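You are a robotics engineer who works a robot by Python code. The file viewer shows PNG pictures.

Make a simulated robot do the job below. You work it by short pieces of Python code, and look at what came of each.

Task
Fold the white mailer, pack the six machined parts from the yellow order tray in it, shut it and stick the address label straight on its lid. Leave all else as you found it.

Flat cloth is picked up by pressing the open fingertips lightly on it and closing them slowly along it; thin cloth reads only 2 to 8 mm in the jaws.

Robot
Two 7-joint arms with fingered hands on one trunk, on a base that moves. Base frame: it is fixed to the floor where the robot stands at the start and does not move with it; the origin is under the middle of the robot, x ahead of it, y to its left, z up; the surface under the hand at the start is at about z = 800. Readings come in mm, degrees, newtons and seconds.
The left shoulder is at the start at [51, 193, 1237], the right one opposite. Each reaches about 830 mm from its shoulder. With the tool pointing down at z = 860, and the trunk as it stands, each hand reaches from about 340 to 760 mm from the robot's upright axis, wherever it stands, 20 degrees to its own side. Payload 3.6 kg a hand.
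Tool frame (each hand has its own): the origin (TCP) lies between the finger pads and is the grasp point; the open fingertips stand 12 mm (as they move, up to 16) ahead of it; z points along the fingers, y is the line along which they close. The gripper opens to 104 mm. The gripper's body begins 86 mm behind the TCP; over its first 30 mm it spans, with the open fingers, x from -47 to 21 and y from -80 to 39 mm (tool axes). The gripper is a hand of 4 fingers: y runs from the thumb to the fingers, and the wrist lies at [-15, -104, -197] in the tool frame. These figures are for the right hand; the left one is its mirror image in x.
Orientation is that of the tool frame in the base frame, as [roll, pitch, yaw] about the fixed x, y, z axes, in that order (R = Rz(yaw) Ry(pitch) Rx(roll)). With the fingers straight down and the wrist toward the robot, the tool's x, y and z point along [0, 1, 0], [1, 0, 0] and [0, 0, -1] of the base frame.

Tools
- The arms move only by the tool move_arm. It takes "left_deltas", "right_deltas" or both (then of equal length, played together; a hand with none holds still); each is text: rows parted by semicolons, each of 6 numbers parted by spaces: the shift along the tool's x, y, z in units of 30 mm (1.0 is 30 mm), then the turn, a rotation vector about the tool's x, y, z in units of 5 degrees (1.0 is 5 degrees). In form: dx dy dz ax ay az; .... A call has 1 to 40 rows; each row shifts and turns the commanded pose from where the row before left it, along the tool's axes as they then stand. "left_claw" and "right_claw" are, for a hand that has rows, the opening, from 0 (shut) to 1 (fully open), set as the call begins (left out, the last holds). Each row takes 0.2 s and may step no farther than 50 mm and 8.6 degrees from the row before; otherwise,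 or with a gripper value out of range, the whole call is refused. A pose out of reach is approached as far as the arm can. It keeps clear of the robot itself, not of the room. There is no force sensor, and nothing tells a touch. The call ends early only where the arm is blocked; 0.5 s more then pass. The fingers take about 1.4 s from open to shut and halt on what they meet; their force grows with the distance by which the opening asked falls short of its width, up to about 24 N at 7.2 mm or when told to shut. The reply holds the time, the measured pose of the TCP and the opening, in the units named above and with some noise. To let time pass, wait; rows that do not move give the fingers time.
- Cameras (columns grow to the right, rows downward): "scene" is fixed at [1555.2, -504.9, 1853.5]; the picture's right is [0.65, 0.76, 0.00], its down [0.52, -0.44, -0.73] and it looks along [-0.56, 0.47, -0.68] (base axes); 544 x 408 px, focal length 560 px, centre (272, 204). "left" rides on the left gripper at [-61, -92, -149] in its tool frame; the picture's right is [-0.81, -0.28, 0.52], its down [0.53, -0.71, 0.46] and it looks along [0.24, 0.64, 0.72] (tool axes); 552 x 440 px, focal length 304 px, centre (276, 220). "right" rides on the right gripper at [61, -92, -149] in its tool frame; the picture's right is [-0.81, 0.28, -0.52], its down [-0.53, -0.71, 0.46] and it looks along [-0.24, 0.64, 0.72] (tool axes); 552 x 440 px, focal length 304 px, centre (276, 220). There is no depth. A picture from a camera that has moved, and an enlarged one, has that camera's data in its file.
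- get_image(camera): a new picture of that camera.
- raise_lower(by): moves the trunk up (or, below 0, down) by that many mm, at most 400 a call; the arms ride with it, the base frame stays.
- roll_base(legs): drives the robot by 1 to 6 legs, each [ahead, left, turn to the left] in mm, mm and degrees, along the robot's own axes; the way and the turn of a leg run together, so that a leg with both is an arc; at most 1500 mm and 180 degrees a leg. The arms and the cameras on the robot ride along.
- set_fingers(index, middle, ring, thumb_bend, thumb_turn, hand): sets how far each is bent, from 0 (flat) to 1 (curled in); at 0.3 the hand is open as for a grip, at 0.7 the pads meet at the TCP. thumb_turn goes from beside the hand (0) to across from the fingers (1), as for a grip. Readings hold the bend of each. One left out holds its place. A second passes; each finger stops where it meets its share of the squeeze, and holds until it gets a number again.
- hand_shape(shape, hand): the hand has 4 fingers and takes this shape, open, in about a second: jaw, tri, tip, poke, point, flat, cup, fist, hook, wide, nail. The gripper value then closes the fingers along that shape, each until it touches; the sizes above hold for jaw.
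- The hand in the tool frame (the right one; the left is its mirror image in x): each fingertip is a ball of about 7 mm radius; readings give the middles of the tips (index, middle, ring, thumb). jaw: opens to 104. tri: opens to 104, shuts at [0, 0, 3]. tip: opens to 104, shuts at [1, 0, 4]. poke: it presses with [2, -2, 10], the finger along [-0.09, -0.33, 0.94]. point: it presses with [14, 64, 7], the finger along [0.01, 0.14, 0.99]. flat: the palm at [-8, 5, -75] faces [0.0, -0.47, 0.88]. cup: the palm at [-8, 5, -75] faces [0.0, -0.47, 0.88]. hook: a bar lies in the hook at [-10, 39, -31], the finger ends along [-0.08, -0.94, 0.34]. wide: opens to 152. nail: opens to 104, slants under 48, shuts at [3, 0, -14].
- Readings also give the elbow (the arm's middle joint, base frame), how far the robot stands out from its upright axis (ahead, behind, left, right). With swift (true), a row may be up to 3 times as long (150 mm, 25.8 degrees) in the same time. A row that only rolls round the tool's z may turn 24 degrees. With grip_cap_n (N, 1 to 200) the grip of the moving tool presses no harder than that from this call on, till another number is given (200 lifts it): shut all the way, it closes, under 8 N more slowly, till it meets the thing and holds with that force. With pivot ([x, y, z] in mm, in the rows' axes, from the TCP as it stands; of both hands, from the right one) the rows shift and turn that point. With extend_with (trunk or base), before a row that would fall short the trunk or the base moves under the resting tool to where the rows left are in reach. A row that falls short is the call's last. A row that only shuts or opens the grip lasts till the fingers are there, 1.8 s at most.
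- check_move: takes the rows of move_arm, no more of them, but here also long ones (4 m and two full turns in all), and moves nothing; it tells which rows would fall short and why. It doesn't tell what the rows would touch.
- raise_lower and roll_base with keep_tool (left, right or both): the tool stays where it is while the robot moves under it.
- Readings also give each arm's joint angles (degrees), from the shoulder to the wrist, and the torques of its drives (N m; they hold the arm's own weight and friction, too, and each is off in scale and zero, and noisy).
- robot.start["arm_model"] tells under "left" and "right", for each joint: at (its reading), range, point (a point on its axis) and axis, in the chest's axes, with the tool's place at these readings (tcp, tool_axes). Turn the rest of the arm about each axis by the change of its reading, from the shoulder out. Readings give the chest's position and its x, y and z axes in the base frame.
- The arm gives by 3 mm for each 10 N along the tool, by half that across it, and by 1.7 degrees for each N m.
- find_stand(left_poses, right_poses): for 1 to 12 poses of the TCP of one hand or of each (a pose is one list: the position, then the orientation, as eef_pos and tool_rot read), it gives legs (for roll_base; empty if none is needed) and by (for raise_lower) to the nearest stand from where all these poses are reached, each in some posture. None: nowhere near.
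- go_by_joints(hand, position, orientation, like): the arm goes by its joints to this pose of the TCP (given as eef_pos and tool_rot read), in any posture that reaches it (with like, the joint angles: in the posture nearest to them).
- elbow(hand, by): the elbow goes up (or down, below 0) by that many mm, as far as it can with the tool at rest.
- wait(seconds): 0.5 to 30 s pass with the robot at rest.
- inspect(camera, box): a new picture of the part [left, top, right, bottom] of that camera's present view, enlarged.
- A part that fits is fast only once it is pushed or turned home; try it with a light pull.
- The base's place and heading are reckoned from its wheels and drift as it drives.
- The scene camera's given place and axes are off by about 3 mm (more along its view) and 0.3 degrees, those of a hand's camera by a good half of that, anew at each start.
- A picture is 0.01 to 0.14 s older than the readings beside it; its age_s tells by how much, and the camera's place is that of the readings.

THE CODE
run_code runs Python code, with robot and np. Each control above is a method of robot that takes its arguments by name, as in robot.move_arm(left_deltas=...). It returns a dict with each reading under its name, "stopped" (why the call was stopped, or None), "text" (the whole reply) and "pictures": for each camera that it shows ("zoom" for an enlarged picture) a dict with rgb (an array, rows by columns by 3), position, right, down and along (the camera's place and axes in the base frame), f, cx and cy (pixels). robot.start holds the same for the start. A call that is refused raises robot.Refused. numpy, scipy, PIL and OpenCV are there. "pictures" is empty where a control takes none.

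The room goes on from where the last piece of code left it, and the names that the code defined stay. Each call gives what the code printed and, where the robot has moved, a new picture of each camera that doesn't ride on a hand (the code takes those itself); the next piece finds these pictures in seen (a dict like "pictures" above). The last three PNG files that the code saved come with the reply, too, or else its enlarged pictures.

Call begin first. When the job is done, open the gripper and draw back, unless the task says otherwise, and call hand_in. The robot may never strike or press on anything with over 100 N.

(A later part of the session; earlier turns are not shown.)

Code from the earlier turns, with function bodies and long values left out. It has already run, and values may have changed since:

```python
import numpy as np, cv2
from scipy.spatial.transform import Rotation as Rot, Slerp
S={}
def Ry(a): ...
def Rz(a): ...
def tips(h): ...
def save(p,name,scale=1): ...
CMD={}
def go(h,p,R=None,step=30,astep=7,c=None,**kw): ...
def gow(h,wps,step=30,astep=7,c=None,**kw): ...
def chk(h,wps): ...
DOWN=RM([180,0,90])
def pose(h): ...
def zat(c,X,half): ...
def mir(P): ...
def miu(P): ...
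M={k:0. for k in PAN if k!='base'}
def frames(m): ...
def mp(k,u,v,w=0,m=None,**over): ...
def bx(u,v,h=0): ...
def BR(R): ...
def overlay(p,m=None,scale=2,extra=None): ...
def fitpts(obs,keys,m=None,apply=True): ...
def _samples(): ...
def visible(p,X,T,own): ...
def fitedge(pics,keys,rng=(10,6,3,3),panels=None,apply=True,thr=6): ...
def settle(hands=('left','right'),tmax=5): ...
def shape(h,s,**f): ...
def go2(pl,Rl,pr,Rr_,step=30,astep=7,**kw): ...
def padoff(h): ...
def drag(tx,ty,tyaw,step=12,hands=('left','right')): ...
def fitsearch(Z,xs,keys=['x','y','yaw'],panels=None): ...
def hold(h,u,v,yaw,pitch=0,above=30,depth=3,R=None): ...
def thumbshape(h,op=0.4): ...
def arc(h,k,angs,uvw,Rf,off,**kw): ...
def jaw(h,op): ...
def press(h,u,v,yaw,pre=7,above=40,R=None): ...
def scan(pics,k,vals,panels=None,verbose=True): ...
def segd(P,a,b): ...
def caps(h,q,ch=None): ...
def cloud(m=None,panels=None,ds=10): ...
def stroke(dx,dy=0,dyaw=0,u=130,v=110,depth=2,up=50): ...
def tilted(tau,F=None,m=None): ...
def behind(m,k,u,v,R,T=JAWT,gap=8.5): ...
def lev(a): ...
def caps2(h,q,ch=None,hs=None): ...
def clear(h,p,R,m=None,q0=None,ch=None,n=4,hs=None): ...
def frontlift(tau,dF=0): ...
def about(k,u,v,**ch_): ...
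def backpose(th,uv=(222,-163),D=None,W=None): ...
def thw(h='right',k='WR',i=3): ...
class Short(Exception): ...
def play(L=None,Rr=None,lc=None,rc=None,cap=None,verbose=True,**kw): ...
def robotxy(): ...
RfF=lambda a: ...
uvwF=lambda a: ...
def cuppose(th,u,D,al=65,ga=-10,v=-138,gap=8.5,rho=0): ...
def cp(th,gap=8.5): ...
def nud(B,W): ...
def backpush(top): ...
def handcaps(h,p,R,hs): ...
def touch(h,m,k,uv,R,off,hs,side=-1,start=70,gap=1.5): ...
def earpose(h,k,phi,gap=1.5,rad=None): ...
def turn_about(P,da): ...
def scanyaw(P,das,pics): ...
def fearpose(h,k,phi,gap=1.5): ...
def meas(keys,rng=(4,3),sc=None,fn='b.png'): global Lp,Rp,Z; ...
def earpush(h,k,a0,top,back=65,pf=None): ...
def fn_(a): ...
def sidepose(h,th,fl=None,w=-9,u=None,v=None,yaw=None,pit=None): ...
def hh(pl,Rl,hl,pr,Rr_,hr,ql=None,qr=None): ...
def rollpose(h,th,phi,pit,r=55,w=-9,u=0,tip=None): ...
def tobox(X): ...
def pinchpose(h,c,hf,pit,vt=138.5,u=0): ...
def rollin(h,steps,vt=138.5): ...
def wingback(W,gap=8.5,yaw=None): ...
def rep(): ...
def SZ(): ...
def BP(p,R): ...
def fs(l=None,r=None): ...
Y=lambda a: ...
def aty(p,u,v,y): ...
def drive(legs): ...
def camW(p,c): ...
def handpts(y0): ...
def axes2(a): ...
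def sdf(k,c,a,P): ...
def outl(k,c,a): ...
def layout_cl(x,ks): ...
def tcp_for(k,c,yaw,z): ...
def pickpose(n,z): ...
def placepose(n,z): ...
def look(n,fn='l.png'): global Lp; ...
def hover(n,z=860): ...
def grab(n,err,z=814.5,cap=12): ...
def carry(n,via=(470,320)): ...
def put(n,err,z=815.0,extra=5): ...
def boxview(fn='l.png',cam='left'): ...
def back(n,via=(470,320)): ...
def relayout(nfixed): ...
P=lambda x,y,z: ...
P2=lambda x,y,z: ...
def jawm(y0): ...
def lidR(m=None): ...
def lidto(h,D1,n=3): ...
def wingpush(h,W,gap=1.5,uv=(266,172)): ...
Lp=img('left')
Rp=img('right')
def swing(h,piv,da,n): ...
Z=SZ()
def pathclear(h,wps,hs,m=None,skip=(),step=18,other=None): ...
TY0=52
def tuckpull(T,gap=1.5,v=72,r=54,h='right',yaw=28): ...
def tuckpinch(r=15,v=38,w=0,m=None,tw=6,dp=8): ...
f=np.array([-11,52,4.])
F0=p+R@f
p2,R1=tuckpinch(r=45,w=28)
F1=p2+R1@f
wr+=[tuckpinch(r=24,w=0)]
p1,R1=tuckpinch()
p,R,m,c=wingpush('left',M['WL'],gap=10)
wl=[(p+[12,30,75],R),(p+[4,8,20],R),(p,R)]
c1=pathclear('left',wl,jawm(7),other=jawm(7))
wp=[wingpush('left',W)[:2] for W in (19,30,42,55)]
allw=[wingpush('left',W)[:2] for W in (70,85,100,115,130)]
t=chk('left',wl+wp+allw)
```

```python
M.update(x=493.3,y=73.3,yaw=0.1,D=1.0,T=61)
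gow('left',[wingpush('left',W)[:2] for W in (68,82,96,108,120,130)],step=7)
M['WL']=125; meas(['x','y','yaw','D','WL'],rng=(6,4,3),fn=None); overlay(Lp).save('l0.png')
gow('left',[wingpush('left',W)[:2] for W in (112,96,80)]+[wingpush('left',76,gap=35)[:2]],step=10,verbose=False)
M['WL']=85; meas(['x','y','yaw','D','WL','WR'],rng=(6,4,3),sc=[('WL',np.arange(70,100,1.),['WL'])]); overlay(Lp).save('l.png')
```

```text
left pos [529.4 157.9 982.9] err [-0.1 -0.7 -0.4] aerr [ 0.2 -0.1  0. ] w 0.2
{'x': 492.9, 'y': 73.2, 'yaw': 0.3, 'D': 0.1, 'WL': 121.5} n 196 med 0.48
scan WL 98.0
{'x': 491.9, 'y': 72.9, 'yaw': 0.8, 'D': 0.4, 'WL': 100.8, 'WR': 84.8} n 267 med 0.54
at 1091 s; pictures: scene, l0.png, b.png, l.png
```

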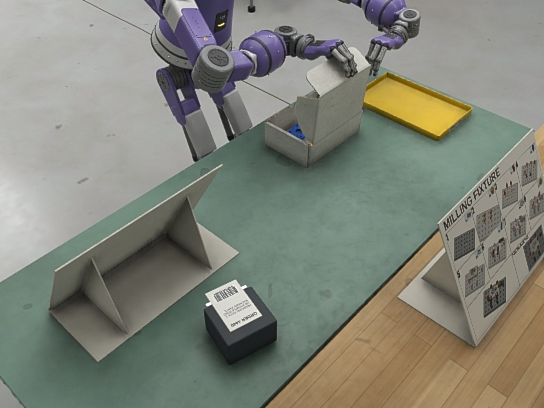

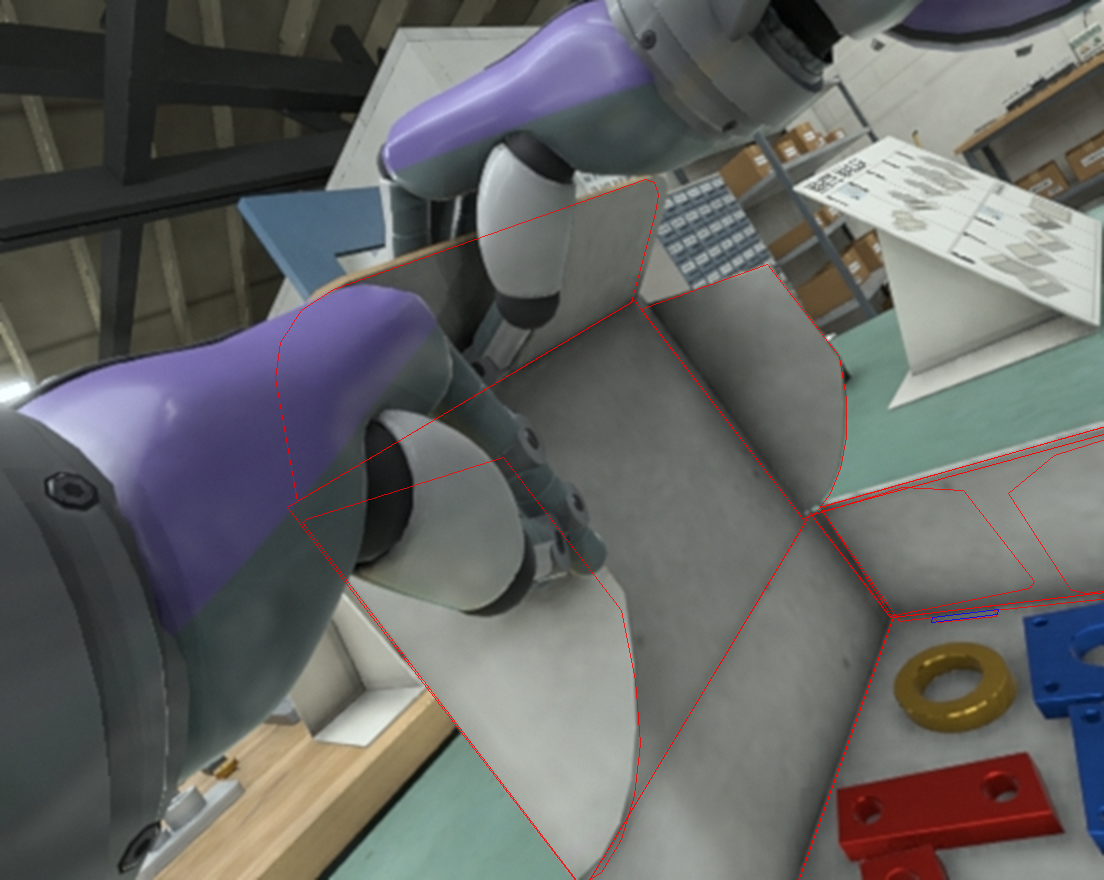

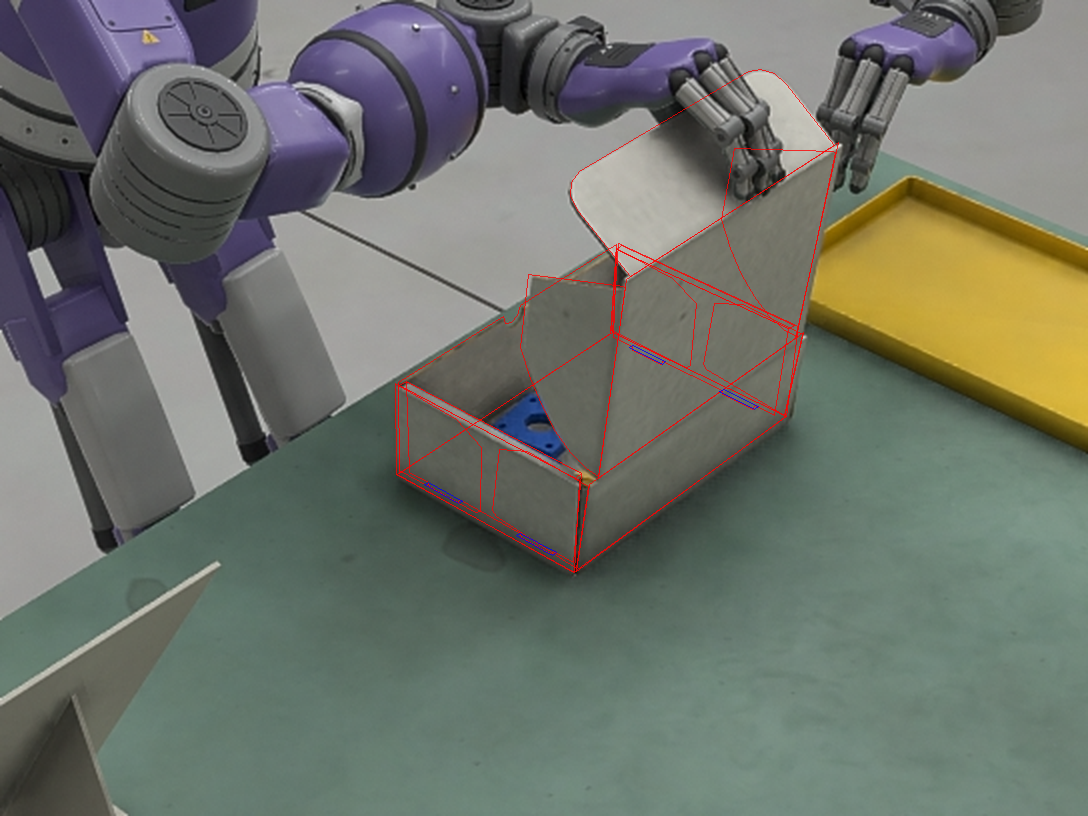

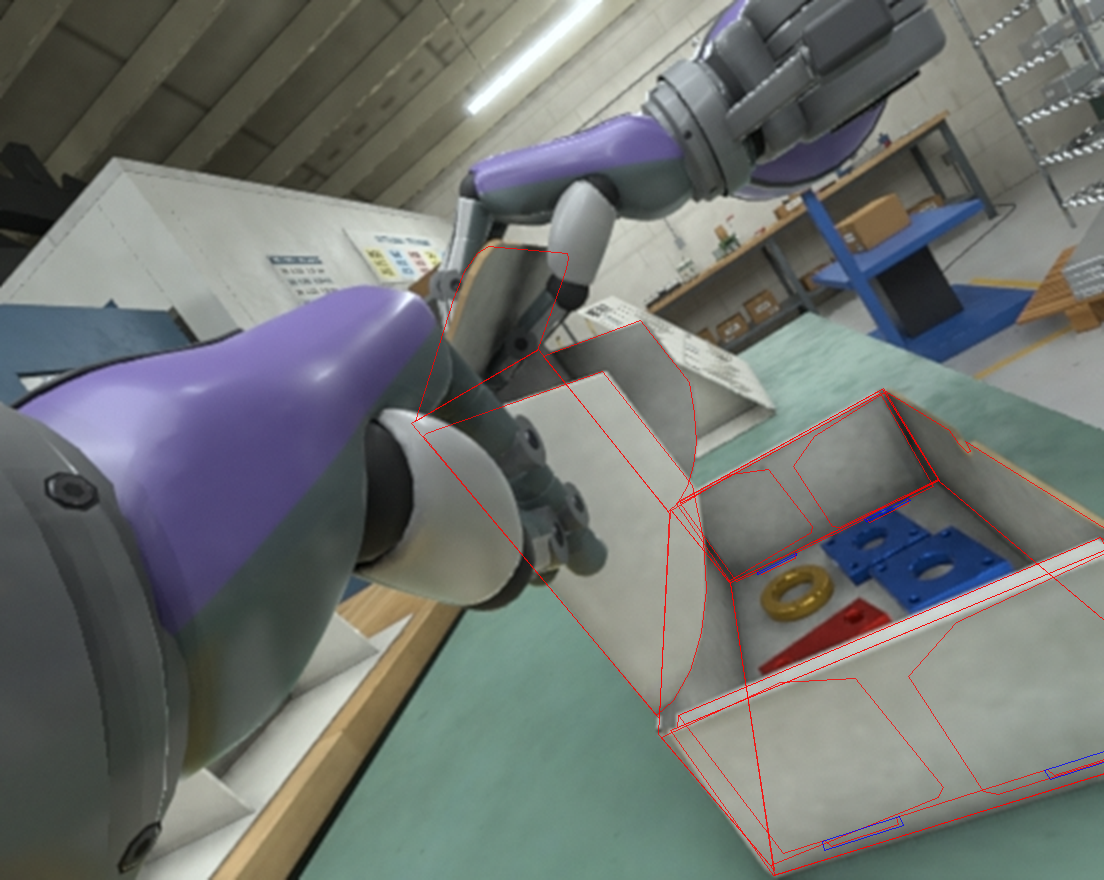

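```python
M.update(x=493.0,y=73.2,yaw=0.2,D=0.7,T=61,WL=100,WR=85)
def wingout(W,gap=1.5,h='left',uv=(246,178)):
    s=1 if h=='left' else -1; k='WL' if h=='left' else 'WR'; m=dict(M); m[k]=W; R=BR(Rz(-s*18)@Ry(-55)@DOWN)
    p,c=touch(h,m,k,(uv[0],s*uv[1]),R,(-27,7,0),jawm(7),side=+1,start=25,gap=gap); return p,R,m,c
p,R,m,c=wingout(100,gap=10); print(tobox(p),c)
wl=[(bx(0,190,175),BR(Rz(-50)@Ry(-50)@DOWN)),(bx(-25,130,165),R),(p+[-45,0,0],R),(p,R)]
c1=pathclear('left',wl,jawm(7),other=jawm(7)); wp=[wingout(W)[:2] for W in (98,88,78,70)]; print([wingout(W)[3] for W in (98,70)])
t=chk('left',wl+wp); print(t[:200]); assert 'every row' in t and c1>5
gow('left',wl,step=15,verbose=False); gow('left',wp,step=5); gow('left',[(p,R)],step=8,verbose=False)
M['WL']=86; meas(['x','y','yaw','D','WL','WR'],rng=(6,4,3),sc=[('WL',np.arange(68,104,1.),['WL'])],fn=None); overlay(Lp).save('l.png'); overlay(Rp).save('r.png')
```

```text
[ 28.34  55.   160.56] ring1
n 18 ikerr 0.0 [(8, 'ring0', 'WL', 17), (21, 'palmA', 'other cam', 12), (50, 'ring2', 'D', 17), (65, 'th0', 'F', 14)] [  11.   21.  -26.  124.  141.   20. -129.]
['ring1', 'ring2']
every row is in reach
left fingertips at the last pose, as now bent (base frame): [[555.0, 616.0, 957.0], [565.0, 636.0, 962.0], [566.0, 652.0, 963.0], [561.0, 624.0, 969.0]]
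left pos [517.4 175.9 961.6] err [ 0.9 -1.3  0.7] aerr [ 0.1 -0.1 -0.4] w 0.2
scan WL 85.0
{'x': 492.6, 'y': 73.2, 'yaw': 0.4, 'D': 0.4, 'WL': 85.0, 'WR': 87.2} n 205 med 0.43
at 1100 s; pictures: scene, l.png, r.png
```

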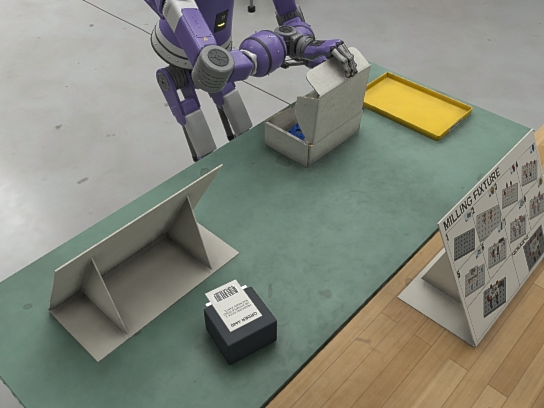

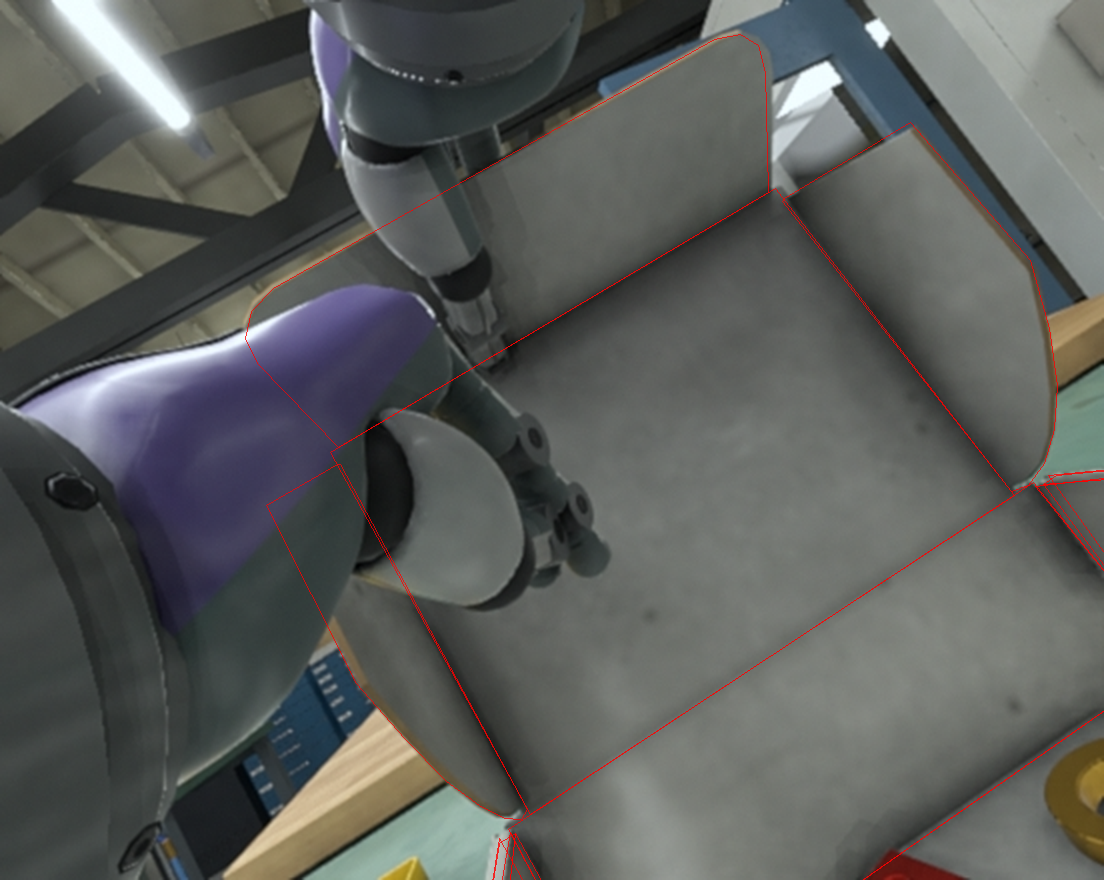

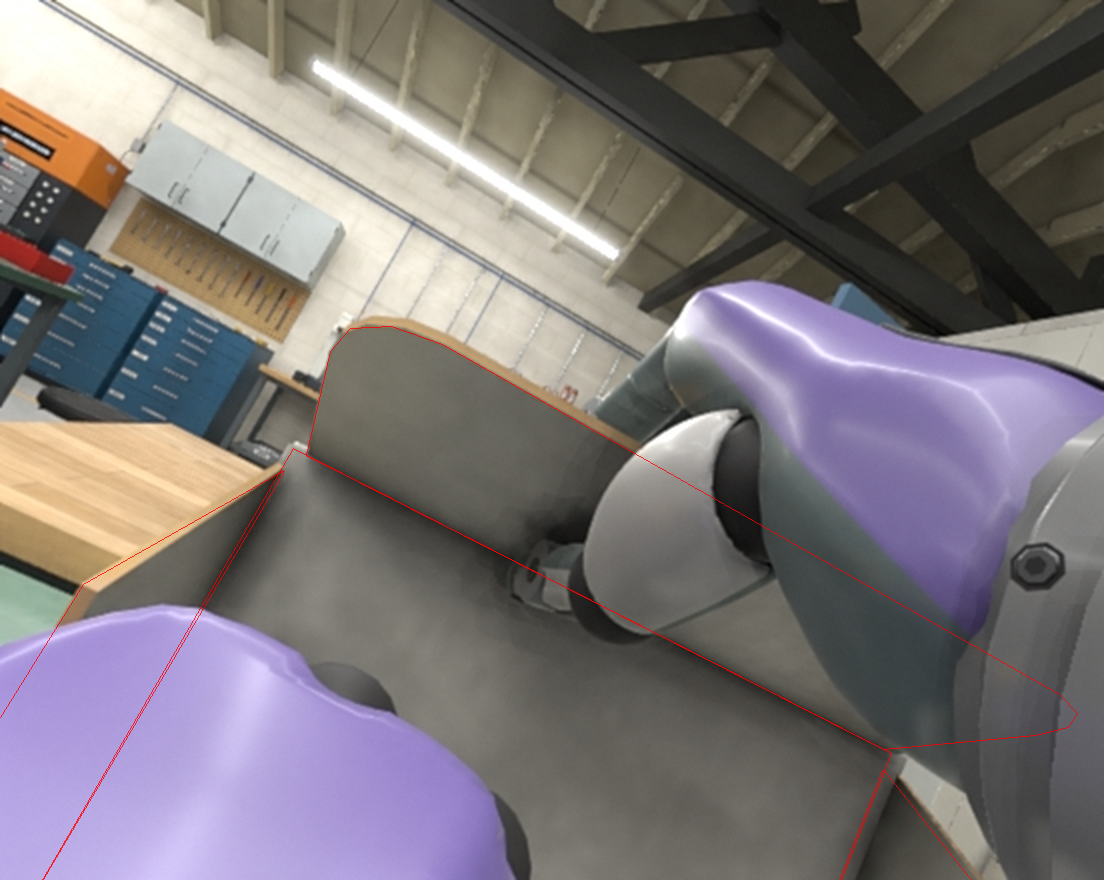

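```python
p,R=CMD['left']; RB=BR(Rz(-90)@Ry(-20)@DOWN)
wl=[(p+[-45,5,3],R),(bx(-25,130,165),R),(bx(0,200,170),BR(Rz(-50)@Ry(-45)@DOWN)),(bx(70,215,165),BR(Rz(-80)@Ry(-28)@DOWN)),(bx(118,195,150),RB)]
c1=pathclear('left',wl,jawm(7),other=jawm(7)); t=chk('left',wl+[(bx(106,15,60),RB)]); print(t[:300]); assert 'every row' in t and c1>5
gow('left',wl,step=20); print(S['left_joint angles'])
go('right',CMD['right'][0]+[0,0,5],None,step=2); go('right',CMD['right'][0],None,c=1.0,verbose=False); settle(['right'])
M['T']=65; meas(['x','y','yaw','D','T','WL','WR'],rng=(5,3)); save(Lp,'l.png',2)
def thumbtuck(D,T,gap=1.5,r=48,v=-12,pit=-12,yaw=8):
    m=dict(M); m.update(D=D,T=T); R=BR(Rz(yaw)@Ry(pit)@DOWN)
    return mp('T',330+r,v,-(7.3+gap),m=m)-R@np.array([0,-59,2.5]),R,m
q=None
for D,T in ((0,65),(20,70),(45,76),(52,90),(56,104),(66,104),(76,100)):
    p,R,m=thumbtuck(D,T); r_=clear('right',p,R,m,q,hs=jawm(59),n=4); q=r_[0]
    print(D,T,tobox(p).round(0),r_[0],r_[1],r_[2][1:3],'tuck tip',tobox(mp('T',404.5,0,m=m)).round(0),hh(bx(104,15,60),RB,jawm(7),p,R,jawm(59),None,q)[0])
```

```text
n 21 ikerr 0.0 [(19, 'palmA', 'other cam', 3), (26, 'ring2', 'WL', 4), (56, 'idx0', 'D', 20), (66, 'th1', 'L', 5)] [ 78.  35. -44.  51. 111. -87. -87.]
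every row is in reach
left fingertips at the last pose, as now bent (base frame): [[643.0, 548.0, 857.0], [661.0, 544.0, 858.0], [679.0, 548.0, 861.0], [651.0, 540.0, 866.0]]
left pos [611.5 267.8 952.1] err [ 2.4 -1.4  2.1] aerr [-0.   0.1 -0.2] w 0.2
[79.0, 34.8, -44.8, 49.0, 111.1, -87.5, -87.6]
right pos [ 585.2  110.2 1052.3] err [ 1.4 -1.5 -0.2] aerr [ 0.2 -0.1 -0.2] w 0.2
{'x': 492.8, 'y': 73.4, 'yaw': 0.5, 'D': 0.7, 'T': 62.9, 'WL': 85.4, 'WR': 84.2} n 240 med 0.79
0 65 [126.  -4. 292.] [ 98.  26. -70. 106.  37. -86.  64.] 0.0 [(18, 'th1', 'T'), (45, 'th0', 'T')] tuck tip [ 42.   0. 283.] (123, 'palmA', 'th2')
20 70 [ 59.  -4. 268.] [ 94.  29. -72. 121.  34. -93.  72.] 0.0 [(24, 'th1', 'T'), (55, 'th0', 'T')] tuck tip [-25.   0. 247.] (109, 'flange', 'idx2')
45 76 [ -4.  -4. 209.] [ 86.  30. -79. 132.  23. -98.  80.] 0.0 [(25, 'th1', 'T'), (50, 'idx2', 'D')] tuck tip [-81.   0. 175.] (68, 'palmA', 'idx2')
52 90 [-11.  -4. 179.] [ 83.  31. -82. 132.  18. -96.  82.] 0.0 [(22, 'th1', 'T'), (38, 'idx2', 'D')] tuck tip [-80.  -0. 139.] (48, 'palmA', 'idx2')
56 104 [ -8.  -4. 160.] [ 81.  31. -84. 130.  15. -93.  82.] 0.0 [(16, 'th1', 'T'), (27, 'th0', 'D')] tuck tip [-68.  -0. 118.] (33, 'palmA', 'idx2')
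66 104 [-17.  -4. 132.] [ 78.  31. -87. 129.  10. -92.  84.] 0.0 [(12, 'th1', 'T'), (18, 'th0', 'D')] tuck tip [-72.  -0.  89.] (31, 'palmA', 'idx2')
76 100 [-24.  -4. 104.] [ 75.  31. -90. 127.   5. -89.  85.] 0.0 [(2, 'idx2', 'D'), (3, 'mid2', 'D')] tuck tip [-76.   0.  61.] (42, 'palmA', 'idx2')
at 1111 s; pictures: scene, b.png, l.png
```

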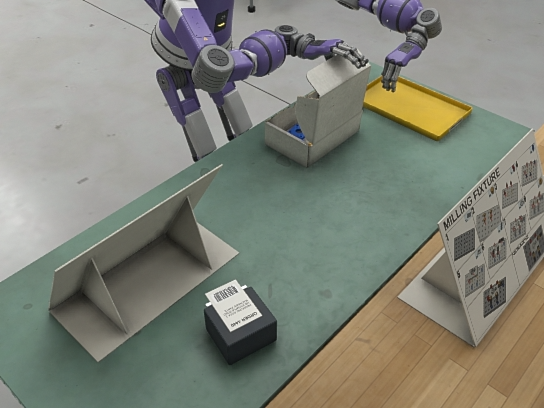

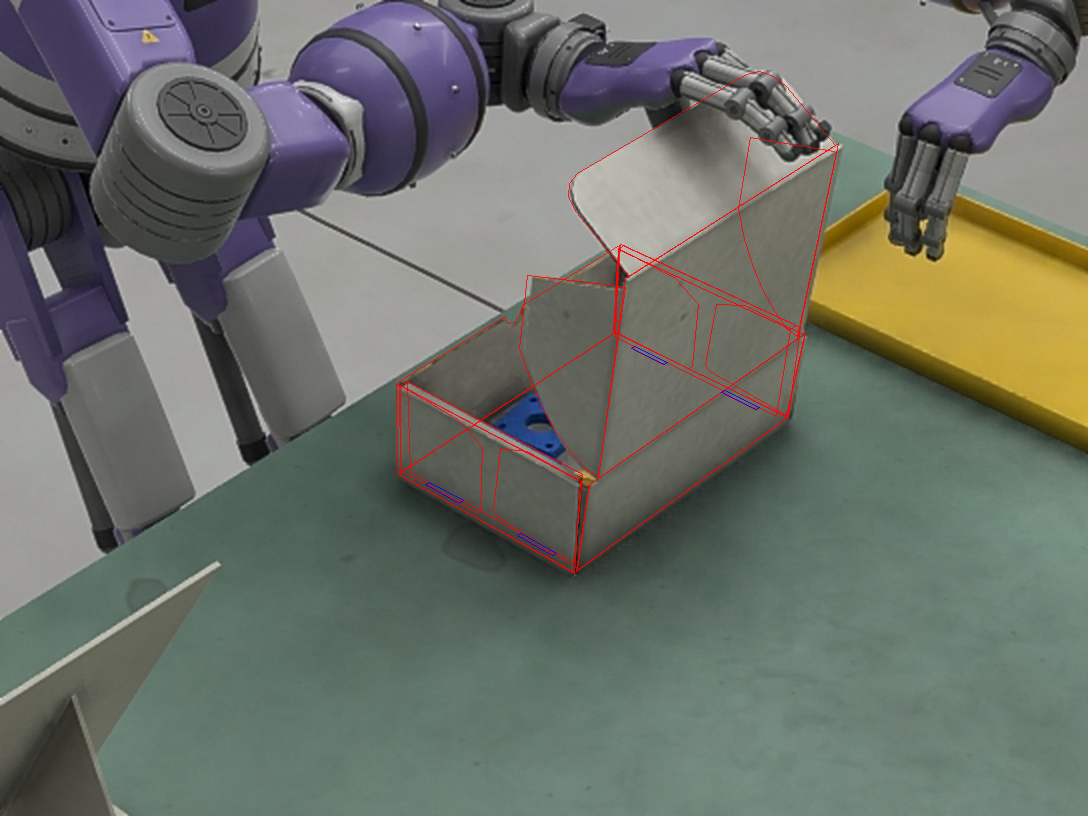

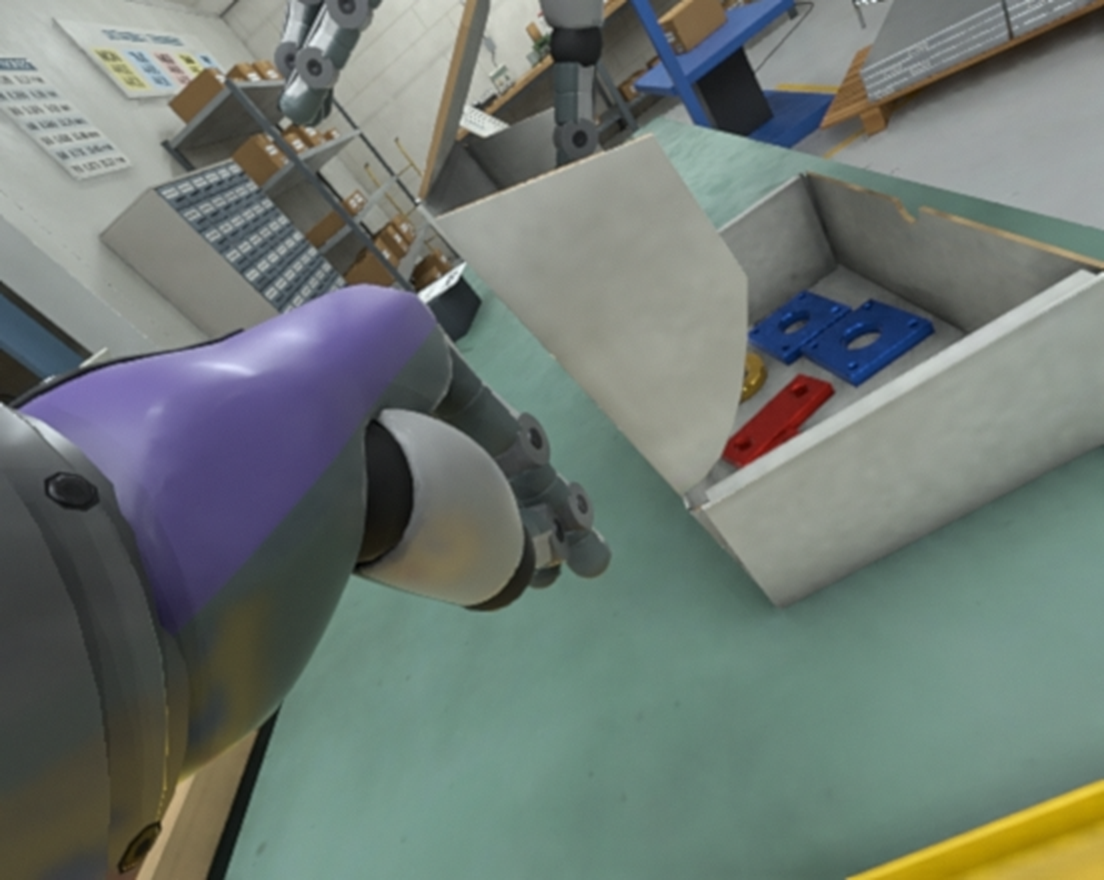

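```python
M.update(x=493.0,y=73.3,yaw=0.3,WL=85,WR=85)
def thumbtuck(D,T,gap=1.5,r=48,v=0,pit=-12,yaw=5):
    m=dict(M); m.update(D=D,T=T); R=BR(Rz(yaw)@Ry(pit)@DOWN)
    return mp('T',330+r,v,-(7.3+gap),m=m)-R@np.array([0,-59,2.5]),R,m
p,R=CMD['right']; ps,Rs,_=thumbtuck(M['D'],M['T'],gap=14); TH=np.array([0,-59,2.5])
Rm=Rot.from_matrix([R,Rs]).mean().as_matrix()
wr=[(bx(8,25,235)-Rm@TH,Rm),(bx(8,10,285)-Rs@TH,Rs),(bx(25,0,318)-Rs@TH,Rs),(ps+[0,0,12],Rs),(ps,Rs)]
c1=pathclear('right',wr,jawm(59),other=jawm(7))
wp=[thumbtuck(D,T)[:2] for D,T in ((1,64),(7,68),(13,70),(19,72),(25,73))]
t=chk('right',wr+wp+[thumbtuck(D,T)[:2] for D,T in ((35,75),(45,76),(56,104),(76,100))]); print(t[:200]); assert 'every row' in t and c1>5
gow('right',wr,step=15,verbose=False); gow('right',wp,step=8)
M.update(D=24,T=72); meas(['x','y','yaw','D','T'],rng=(10,6,3),sc=[('D',np.arange(14,32,1.),['D','WL','WR'])]); save(zat('left',bx(60,120,90),90),'l.png',2); print(tobox(tips('right')[3]))
```

```text
n 13 ikerr 0.0 [(14, 'th2', 'T', 12), (43, 'mid2', 'D', 2), (78, 'th1', 'WL', 0), (121, 'th2', 'WR', 12)] [ 99.  22. -69. 103.  36. -90.  65.]
every row is in reach
right fingertips at the last pose, as now bent (base frame): [[579.0, 540.0, 913.0], [584.0, 524.0, 912.0], [587.0, 507.0, 915.0], [468.0, 510.0, 891.0]]
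right pos [ 539.1   77.5 1059.3] err [ 2.  -1.   2.1] aerr [ 0.3  0.1 -0.1] w 95.9
scan D 25.0
{'x': 490.4, 'y': 76.7, 'yaw': 0.0, 'D': 24.0, 'T': 76.9} n 175 med 0.58
[ -4.71  -3.19 245.79]
at 1120 s; pictures: scene, b.png, l.png
```

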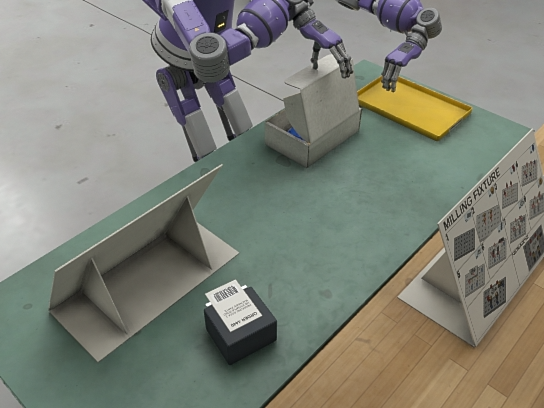

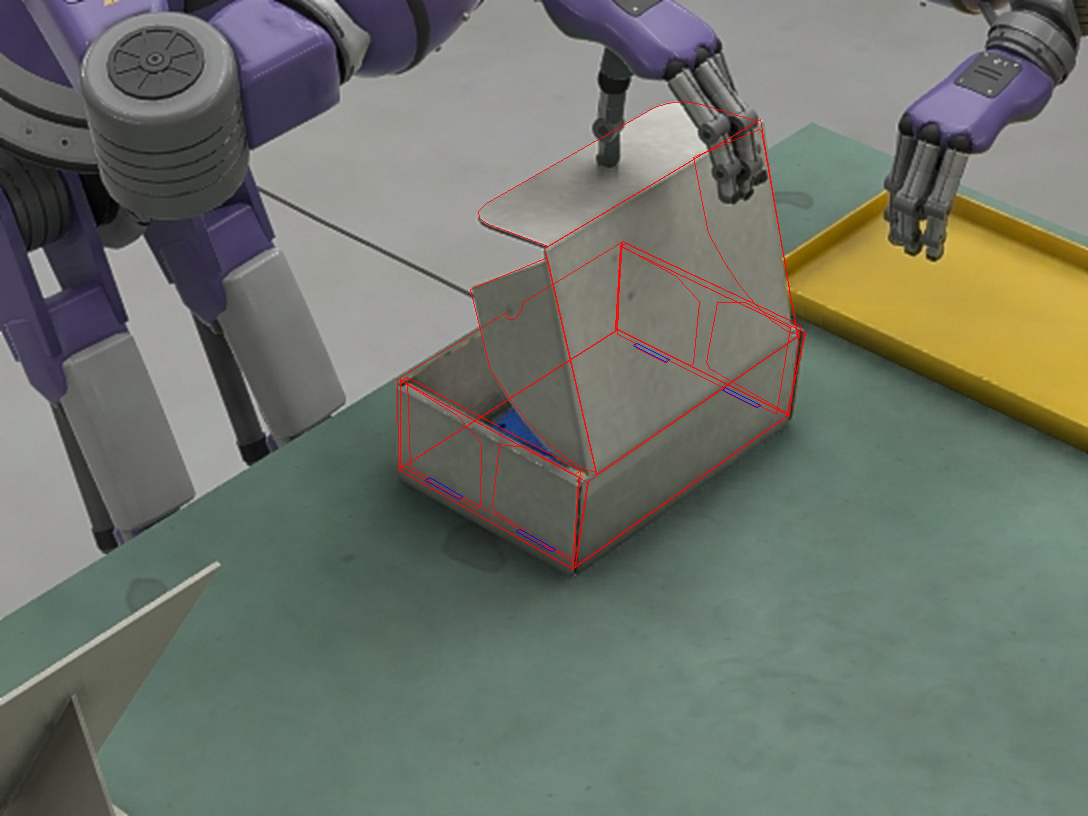

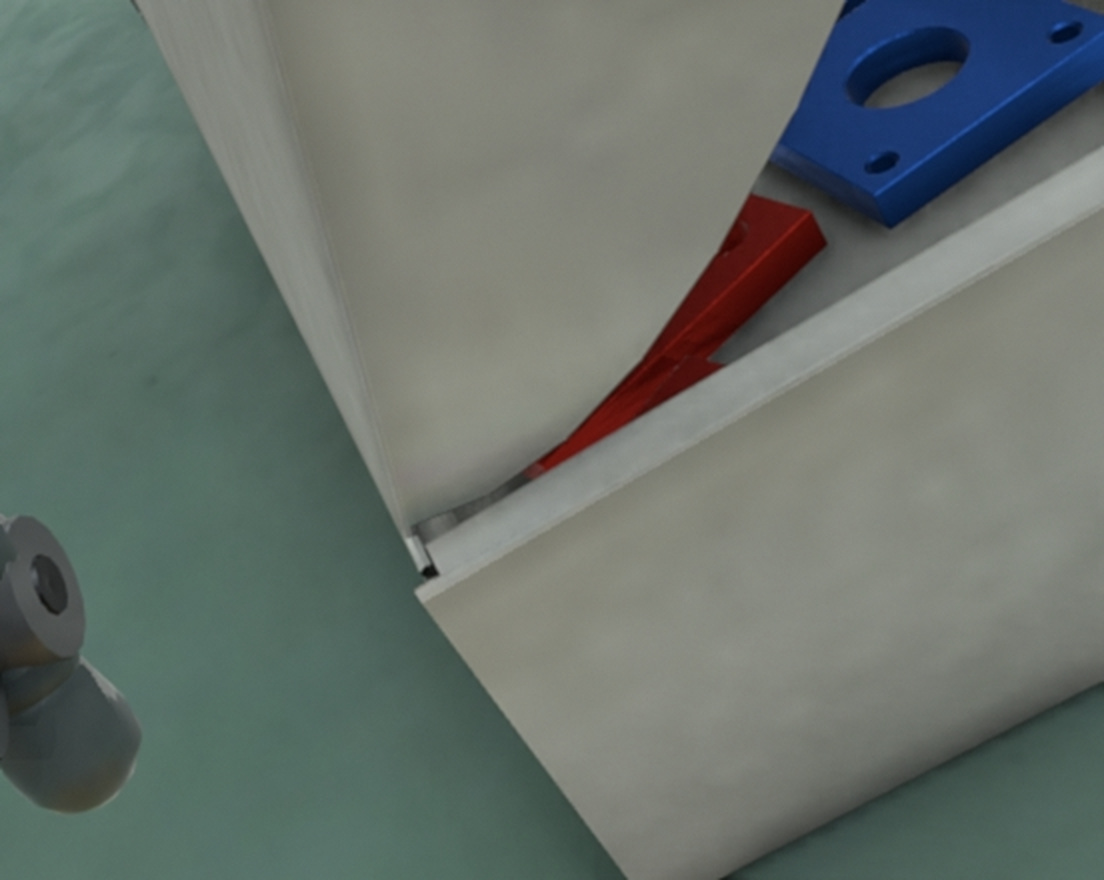

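```python
M.update(x=493,y=73.3,yaw=0.3,B=90.5,D=18,T=77); fitedge([Z,Lp,Rp],['x','y','yaw','D','T'],rng=(4,3))
t_=np.linalg.inv(frames(M)['T'][0])@(tips('right')[3]-frames(M)['T'][1]); print('thumb on tuck',t_)
gow('right',[thumbtuck(D,T,r=t_[0]-330)[:2] for D,T in ((25,78),(31,78),(37,78),(43,79))],step=7)
M.update(D=42,T=78); meas(['x','y','yaw','D','T'],rng=(8,5,3),sc=[('D',np.arange(34,50,1.),['D','WL','WR'])]); save(zat('left',bx(30,120,100),130),'l.png',2); print(tobox(tips('right')[3]))
```

```text
{'x': 493.0, 'y': 73.1, 'yaw': 0.3, 'D': 16.8, 'T': 76.5} n 169 med 0.53
thumb on tuck [371.89   0.42  -9.6 ]
right pos [ 482.6   77.6 1002. ] err [ 1.9 -0.5  1.2] aerr [ 0.3  0.2 -0.3] w 93.5
scan D 40.0
{'x': 492.6, 'y': 73.4, 'yaw': 0.3, 'D': 40.8, 'T': 79.9} n 176 med 0.72
[-64.07   0.75 189.87]
at 1128 s; pictures: scene, b.png, l.png
```

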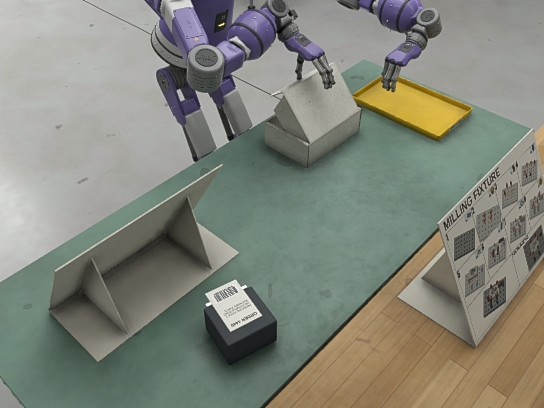

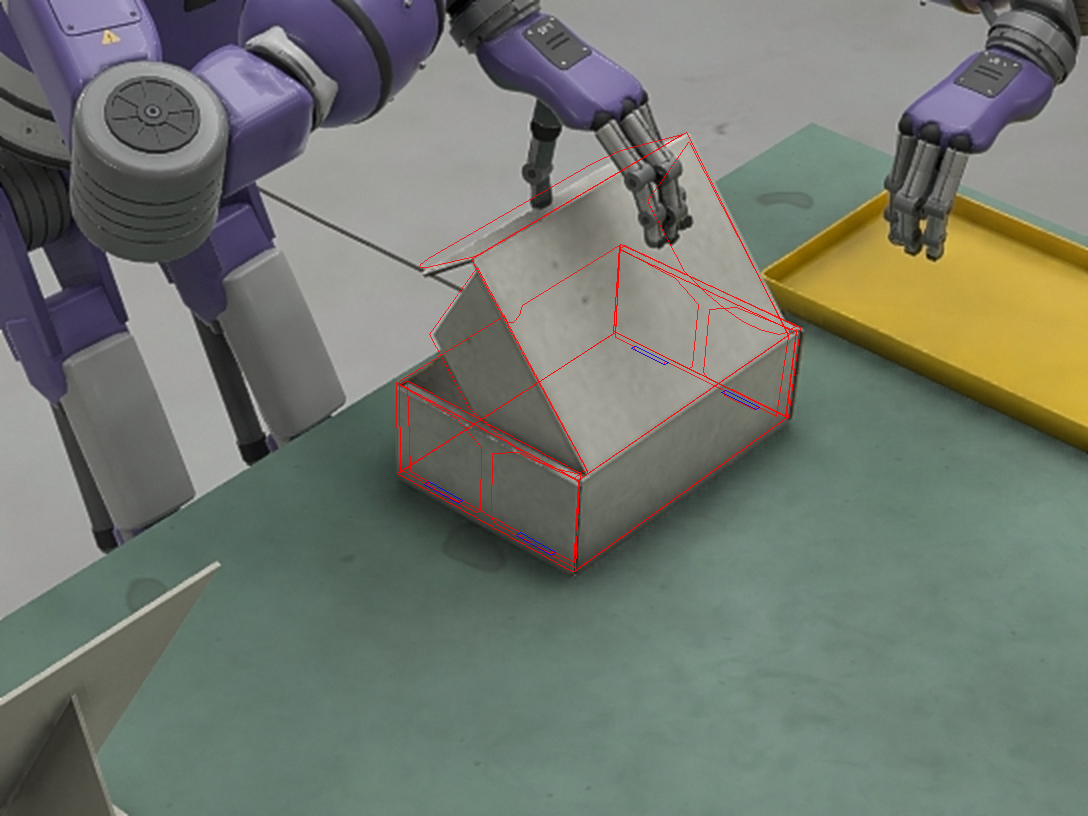

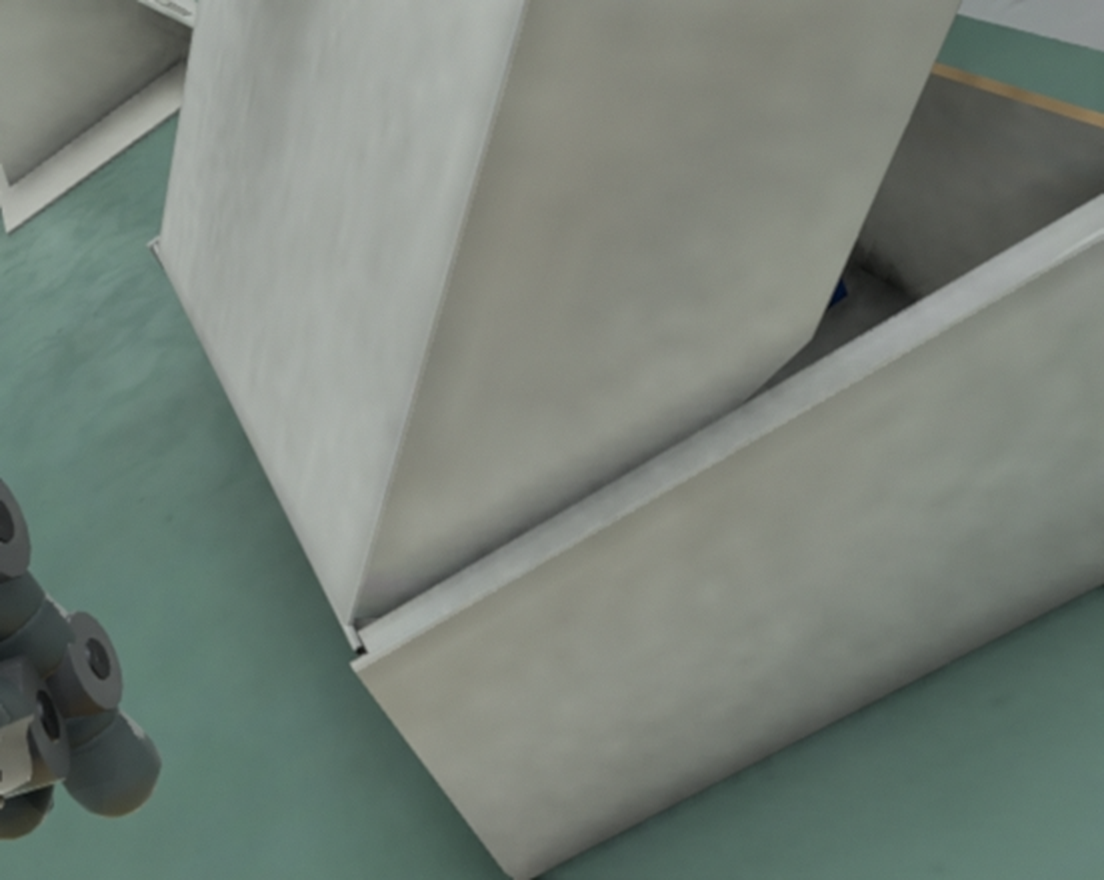

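```python
M.update(T=84,WL=88,WR=88); fitedge([Z,Lp,Rp],['x','y','yaw','D','T'],rng=(3,2))
RB2=BR(Ry(6)@Rz(-90)@Ry(-20)@DOWN); IX=np.array(S['left_fingertips'][0])
bs=lambda u,h=64,v=2:(bx(u,v,h)-RB2@IX,RB2)
wl=[(bx(125,90,110),RB2),bs(110),bs(95)]
c1=pathclear('left',wl,jawm(7),other=jawm(59)); print(clear('left',*wl[-1],None,hs=jawm(7),n=5)); t=chk('left',wl); print(t[:22]); assert 'every row' in t
gow('left',wl[:2],step=18,verbose=False); gow('left',wl[2:],step=4); print(tobox(tips('left')[0]))
t_=np.linalg.inv(frames(M)['T'][0])@(tips('right')[3]-frames(M)['T'][1]); print('thumb on tuck',t_); RT=t_[0]-330
gow('right',[thumbtuck(D,T,r=RT)[:2] for D,T in ((46,88),(49,96),(52,103),(55,108))],step=5)
M.update(D=56,T=104); meas(['x','y','yaw','D','T'],rng=(8,5,3),sc=[('D',np.arange(48,64,1.),['D','WL','WR']),('T',np.arange(90,115,1.),['T'])]); overlay(Lp).save('l.png'); overlay(Rp).save('r.png')
print(tobox(tips('right')[3]),'tuck tip',tobox(mp('T',404.5,0)))
```

```text
{'x': 492.6, 'y': 73.8, 'yaw': 0.1, 'D': 41.6, 'T': 83.8} n 167 med 0.38
n 14 ikerr 0.0 [(4, 'idx2', 'B', 13), (6, 'idx2', 'D', 13), (33, 'cam', 'WL', 13), (43, 'fore', 'T', 12)] [ 74.  16. -52.  48. 105. -71. -79.]
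(array([ 74.,  15., -51.,  48., 104., -71., -79.]), 0.0, [(5, 'idx2', 'B'), (7, 'th1', 'B'), (8, 'idx1', 'B'), (10, 'th2', 'B'), (14, 'th0', 'D')])
every row is in reach

left pos [596.7  73.7 865. ] err [ 1.7 -1.1 -0.6] aerr [ 0.3 -0.1 -0. ] w 0.2
[96.69  0.87 63.42]
thumb on tuck [371.1   -0.07 -10.92]
right pos [478.   78.2 955.4] err [ 0.2 -0.6  2.6] aerr [0.2 0.3 0.1] w 95.0
scan D 54.0
scan T 101.0
{'x': 498.6, 'y': 73.8, 'yaw': 0.9, 'D': 56.9, 'T': 100.1} n 104 med 0.1
[-77.47   0.2  142.44] tuck tip [-83.2   -0.   101.53]
at 1137 s; pictures: scene, b.png, l.png, r.png
```

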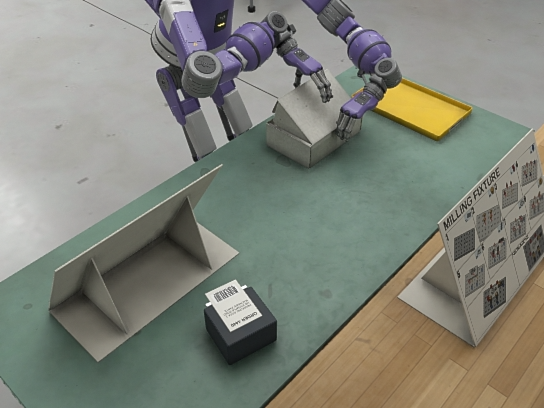

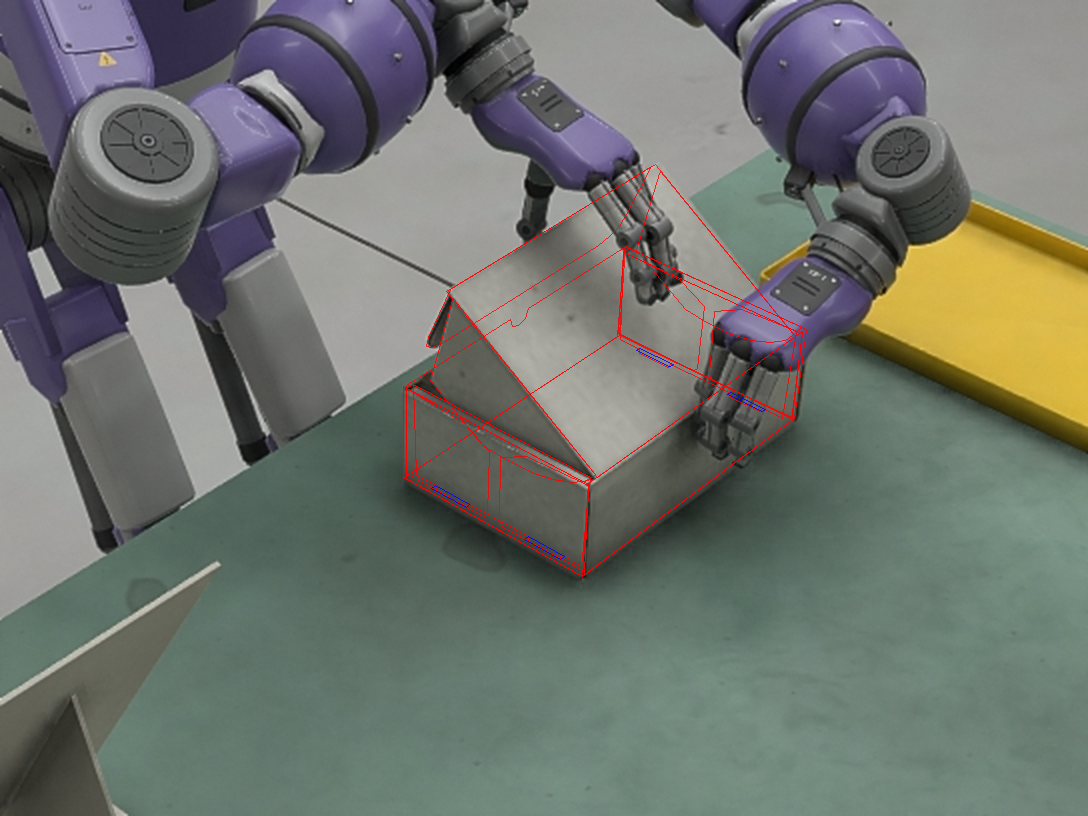

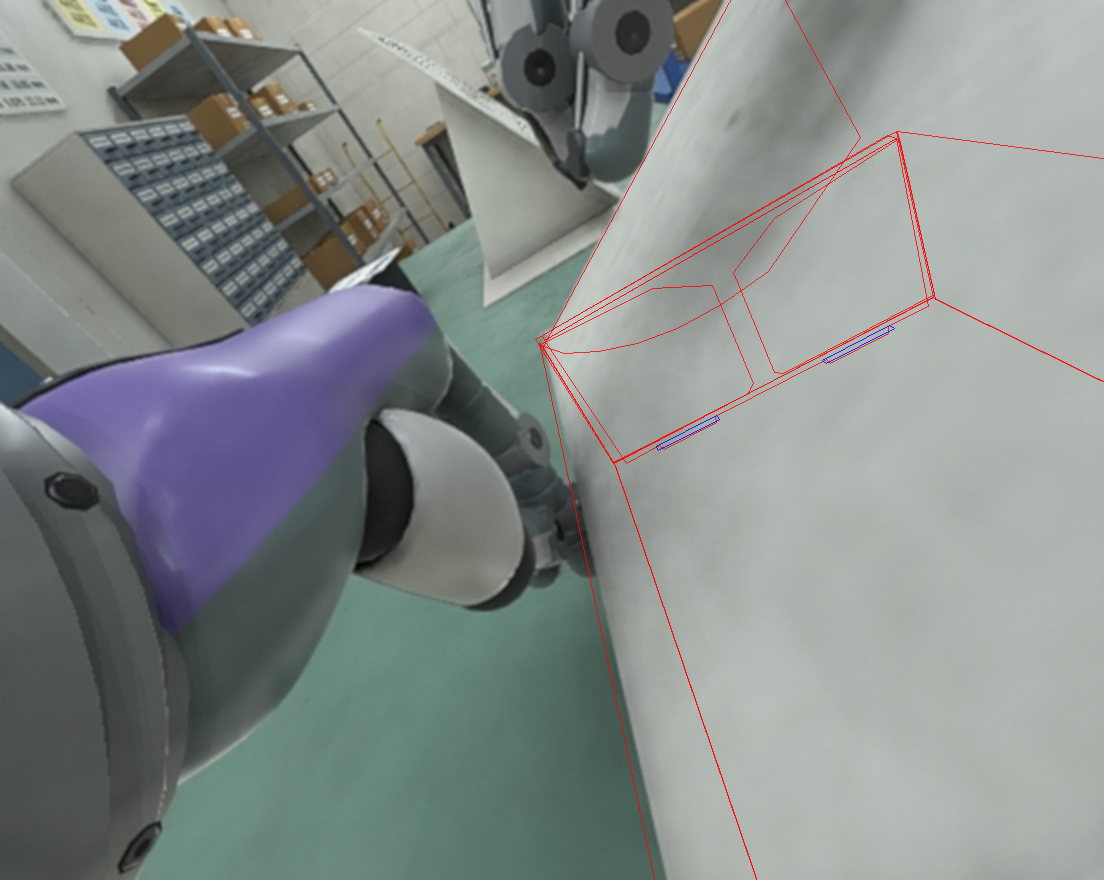

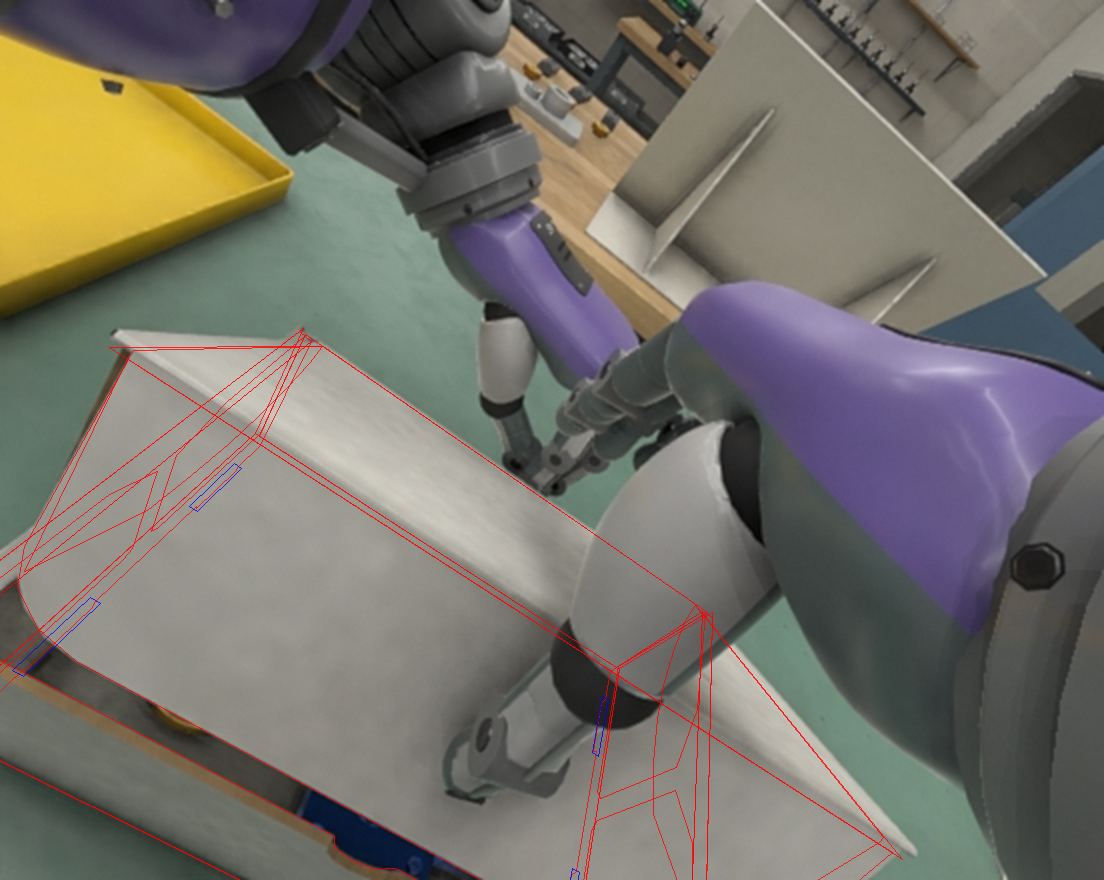

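```python
M.update(D=56,T=101.5,F=89.5)
print([tobox(thumbtuck(D,T,r=RT)[0]+thumbtuck(D,T,r=RT)[1]@TH).round(1).tolist() for D,T in ((56,101.5),(57,108),(60,110),(63,110))], tobox(CMD['right'][0]+CMD['right'][1]@TH))
gow('right',[thumbtuck(D,T,r=RT)[:2] for D,T in ((57,108),(60,110),(63,110))],step=4)
M.update(D=62,T=106); meas(['x','y','yaw','D','T'],rng=(6,4,3)); overlay(Rp).save('r.png'); save(zat('right',bx(-82,40,85),90),'r0.png',2)
print(tobox(tips('right')[3]),'tuck tip',tobox(mp('T',404.5,0)))
```

```text
[[-76.8, -0.0, 137.8], [-73.7, -0.0, 132.6], [-74.8, -0.0, 123.7], [-76.8, -0.0, 115.3]] [-77.69   1.12 138.05]
right pos [479.8  77.9 931.3] err [ 1.1 -0.5  1.3] aerr [ 0.3  0.1 -0.1] w 96.1
{'x': 498.1, 'y': 74.6, 'yaw': 0.8, 'D': 65.0, 'T': 109.2} n 107 med 0.19
[-75.74   0.05 118.07] tuck tip [-72.74   0.    75.82]
at 1144 s; pictures: scene, b.png, r.png, r0.png
```

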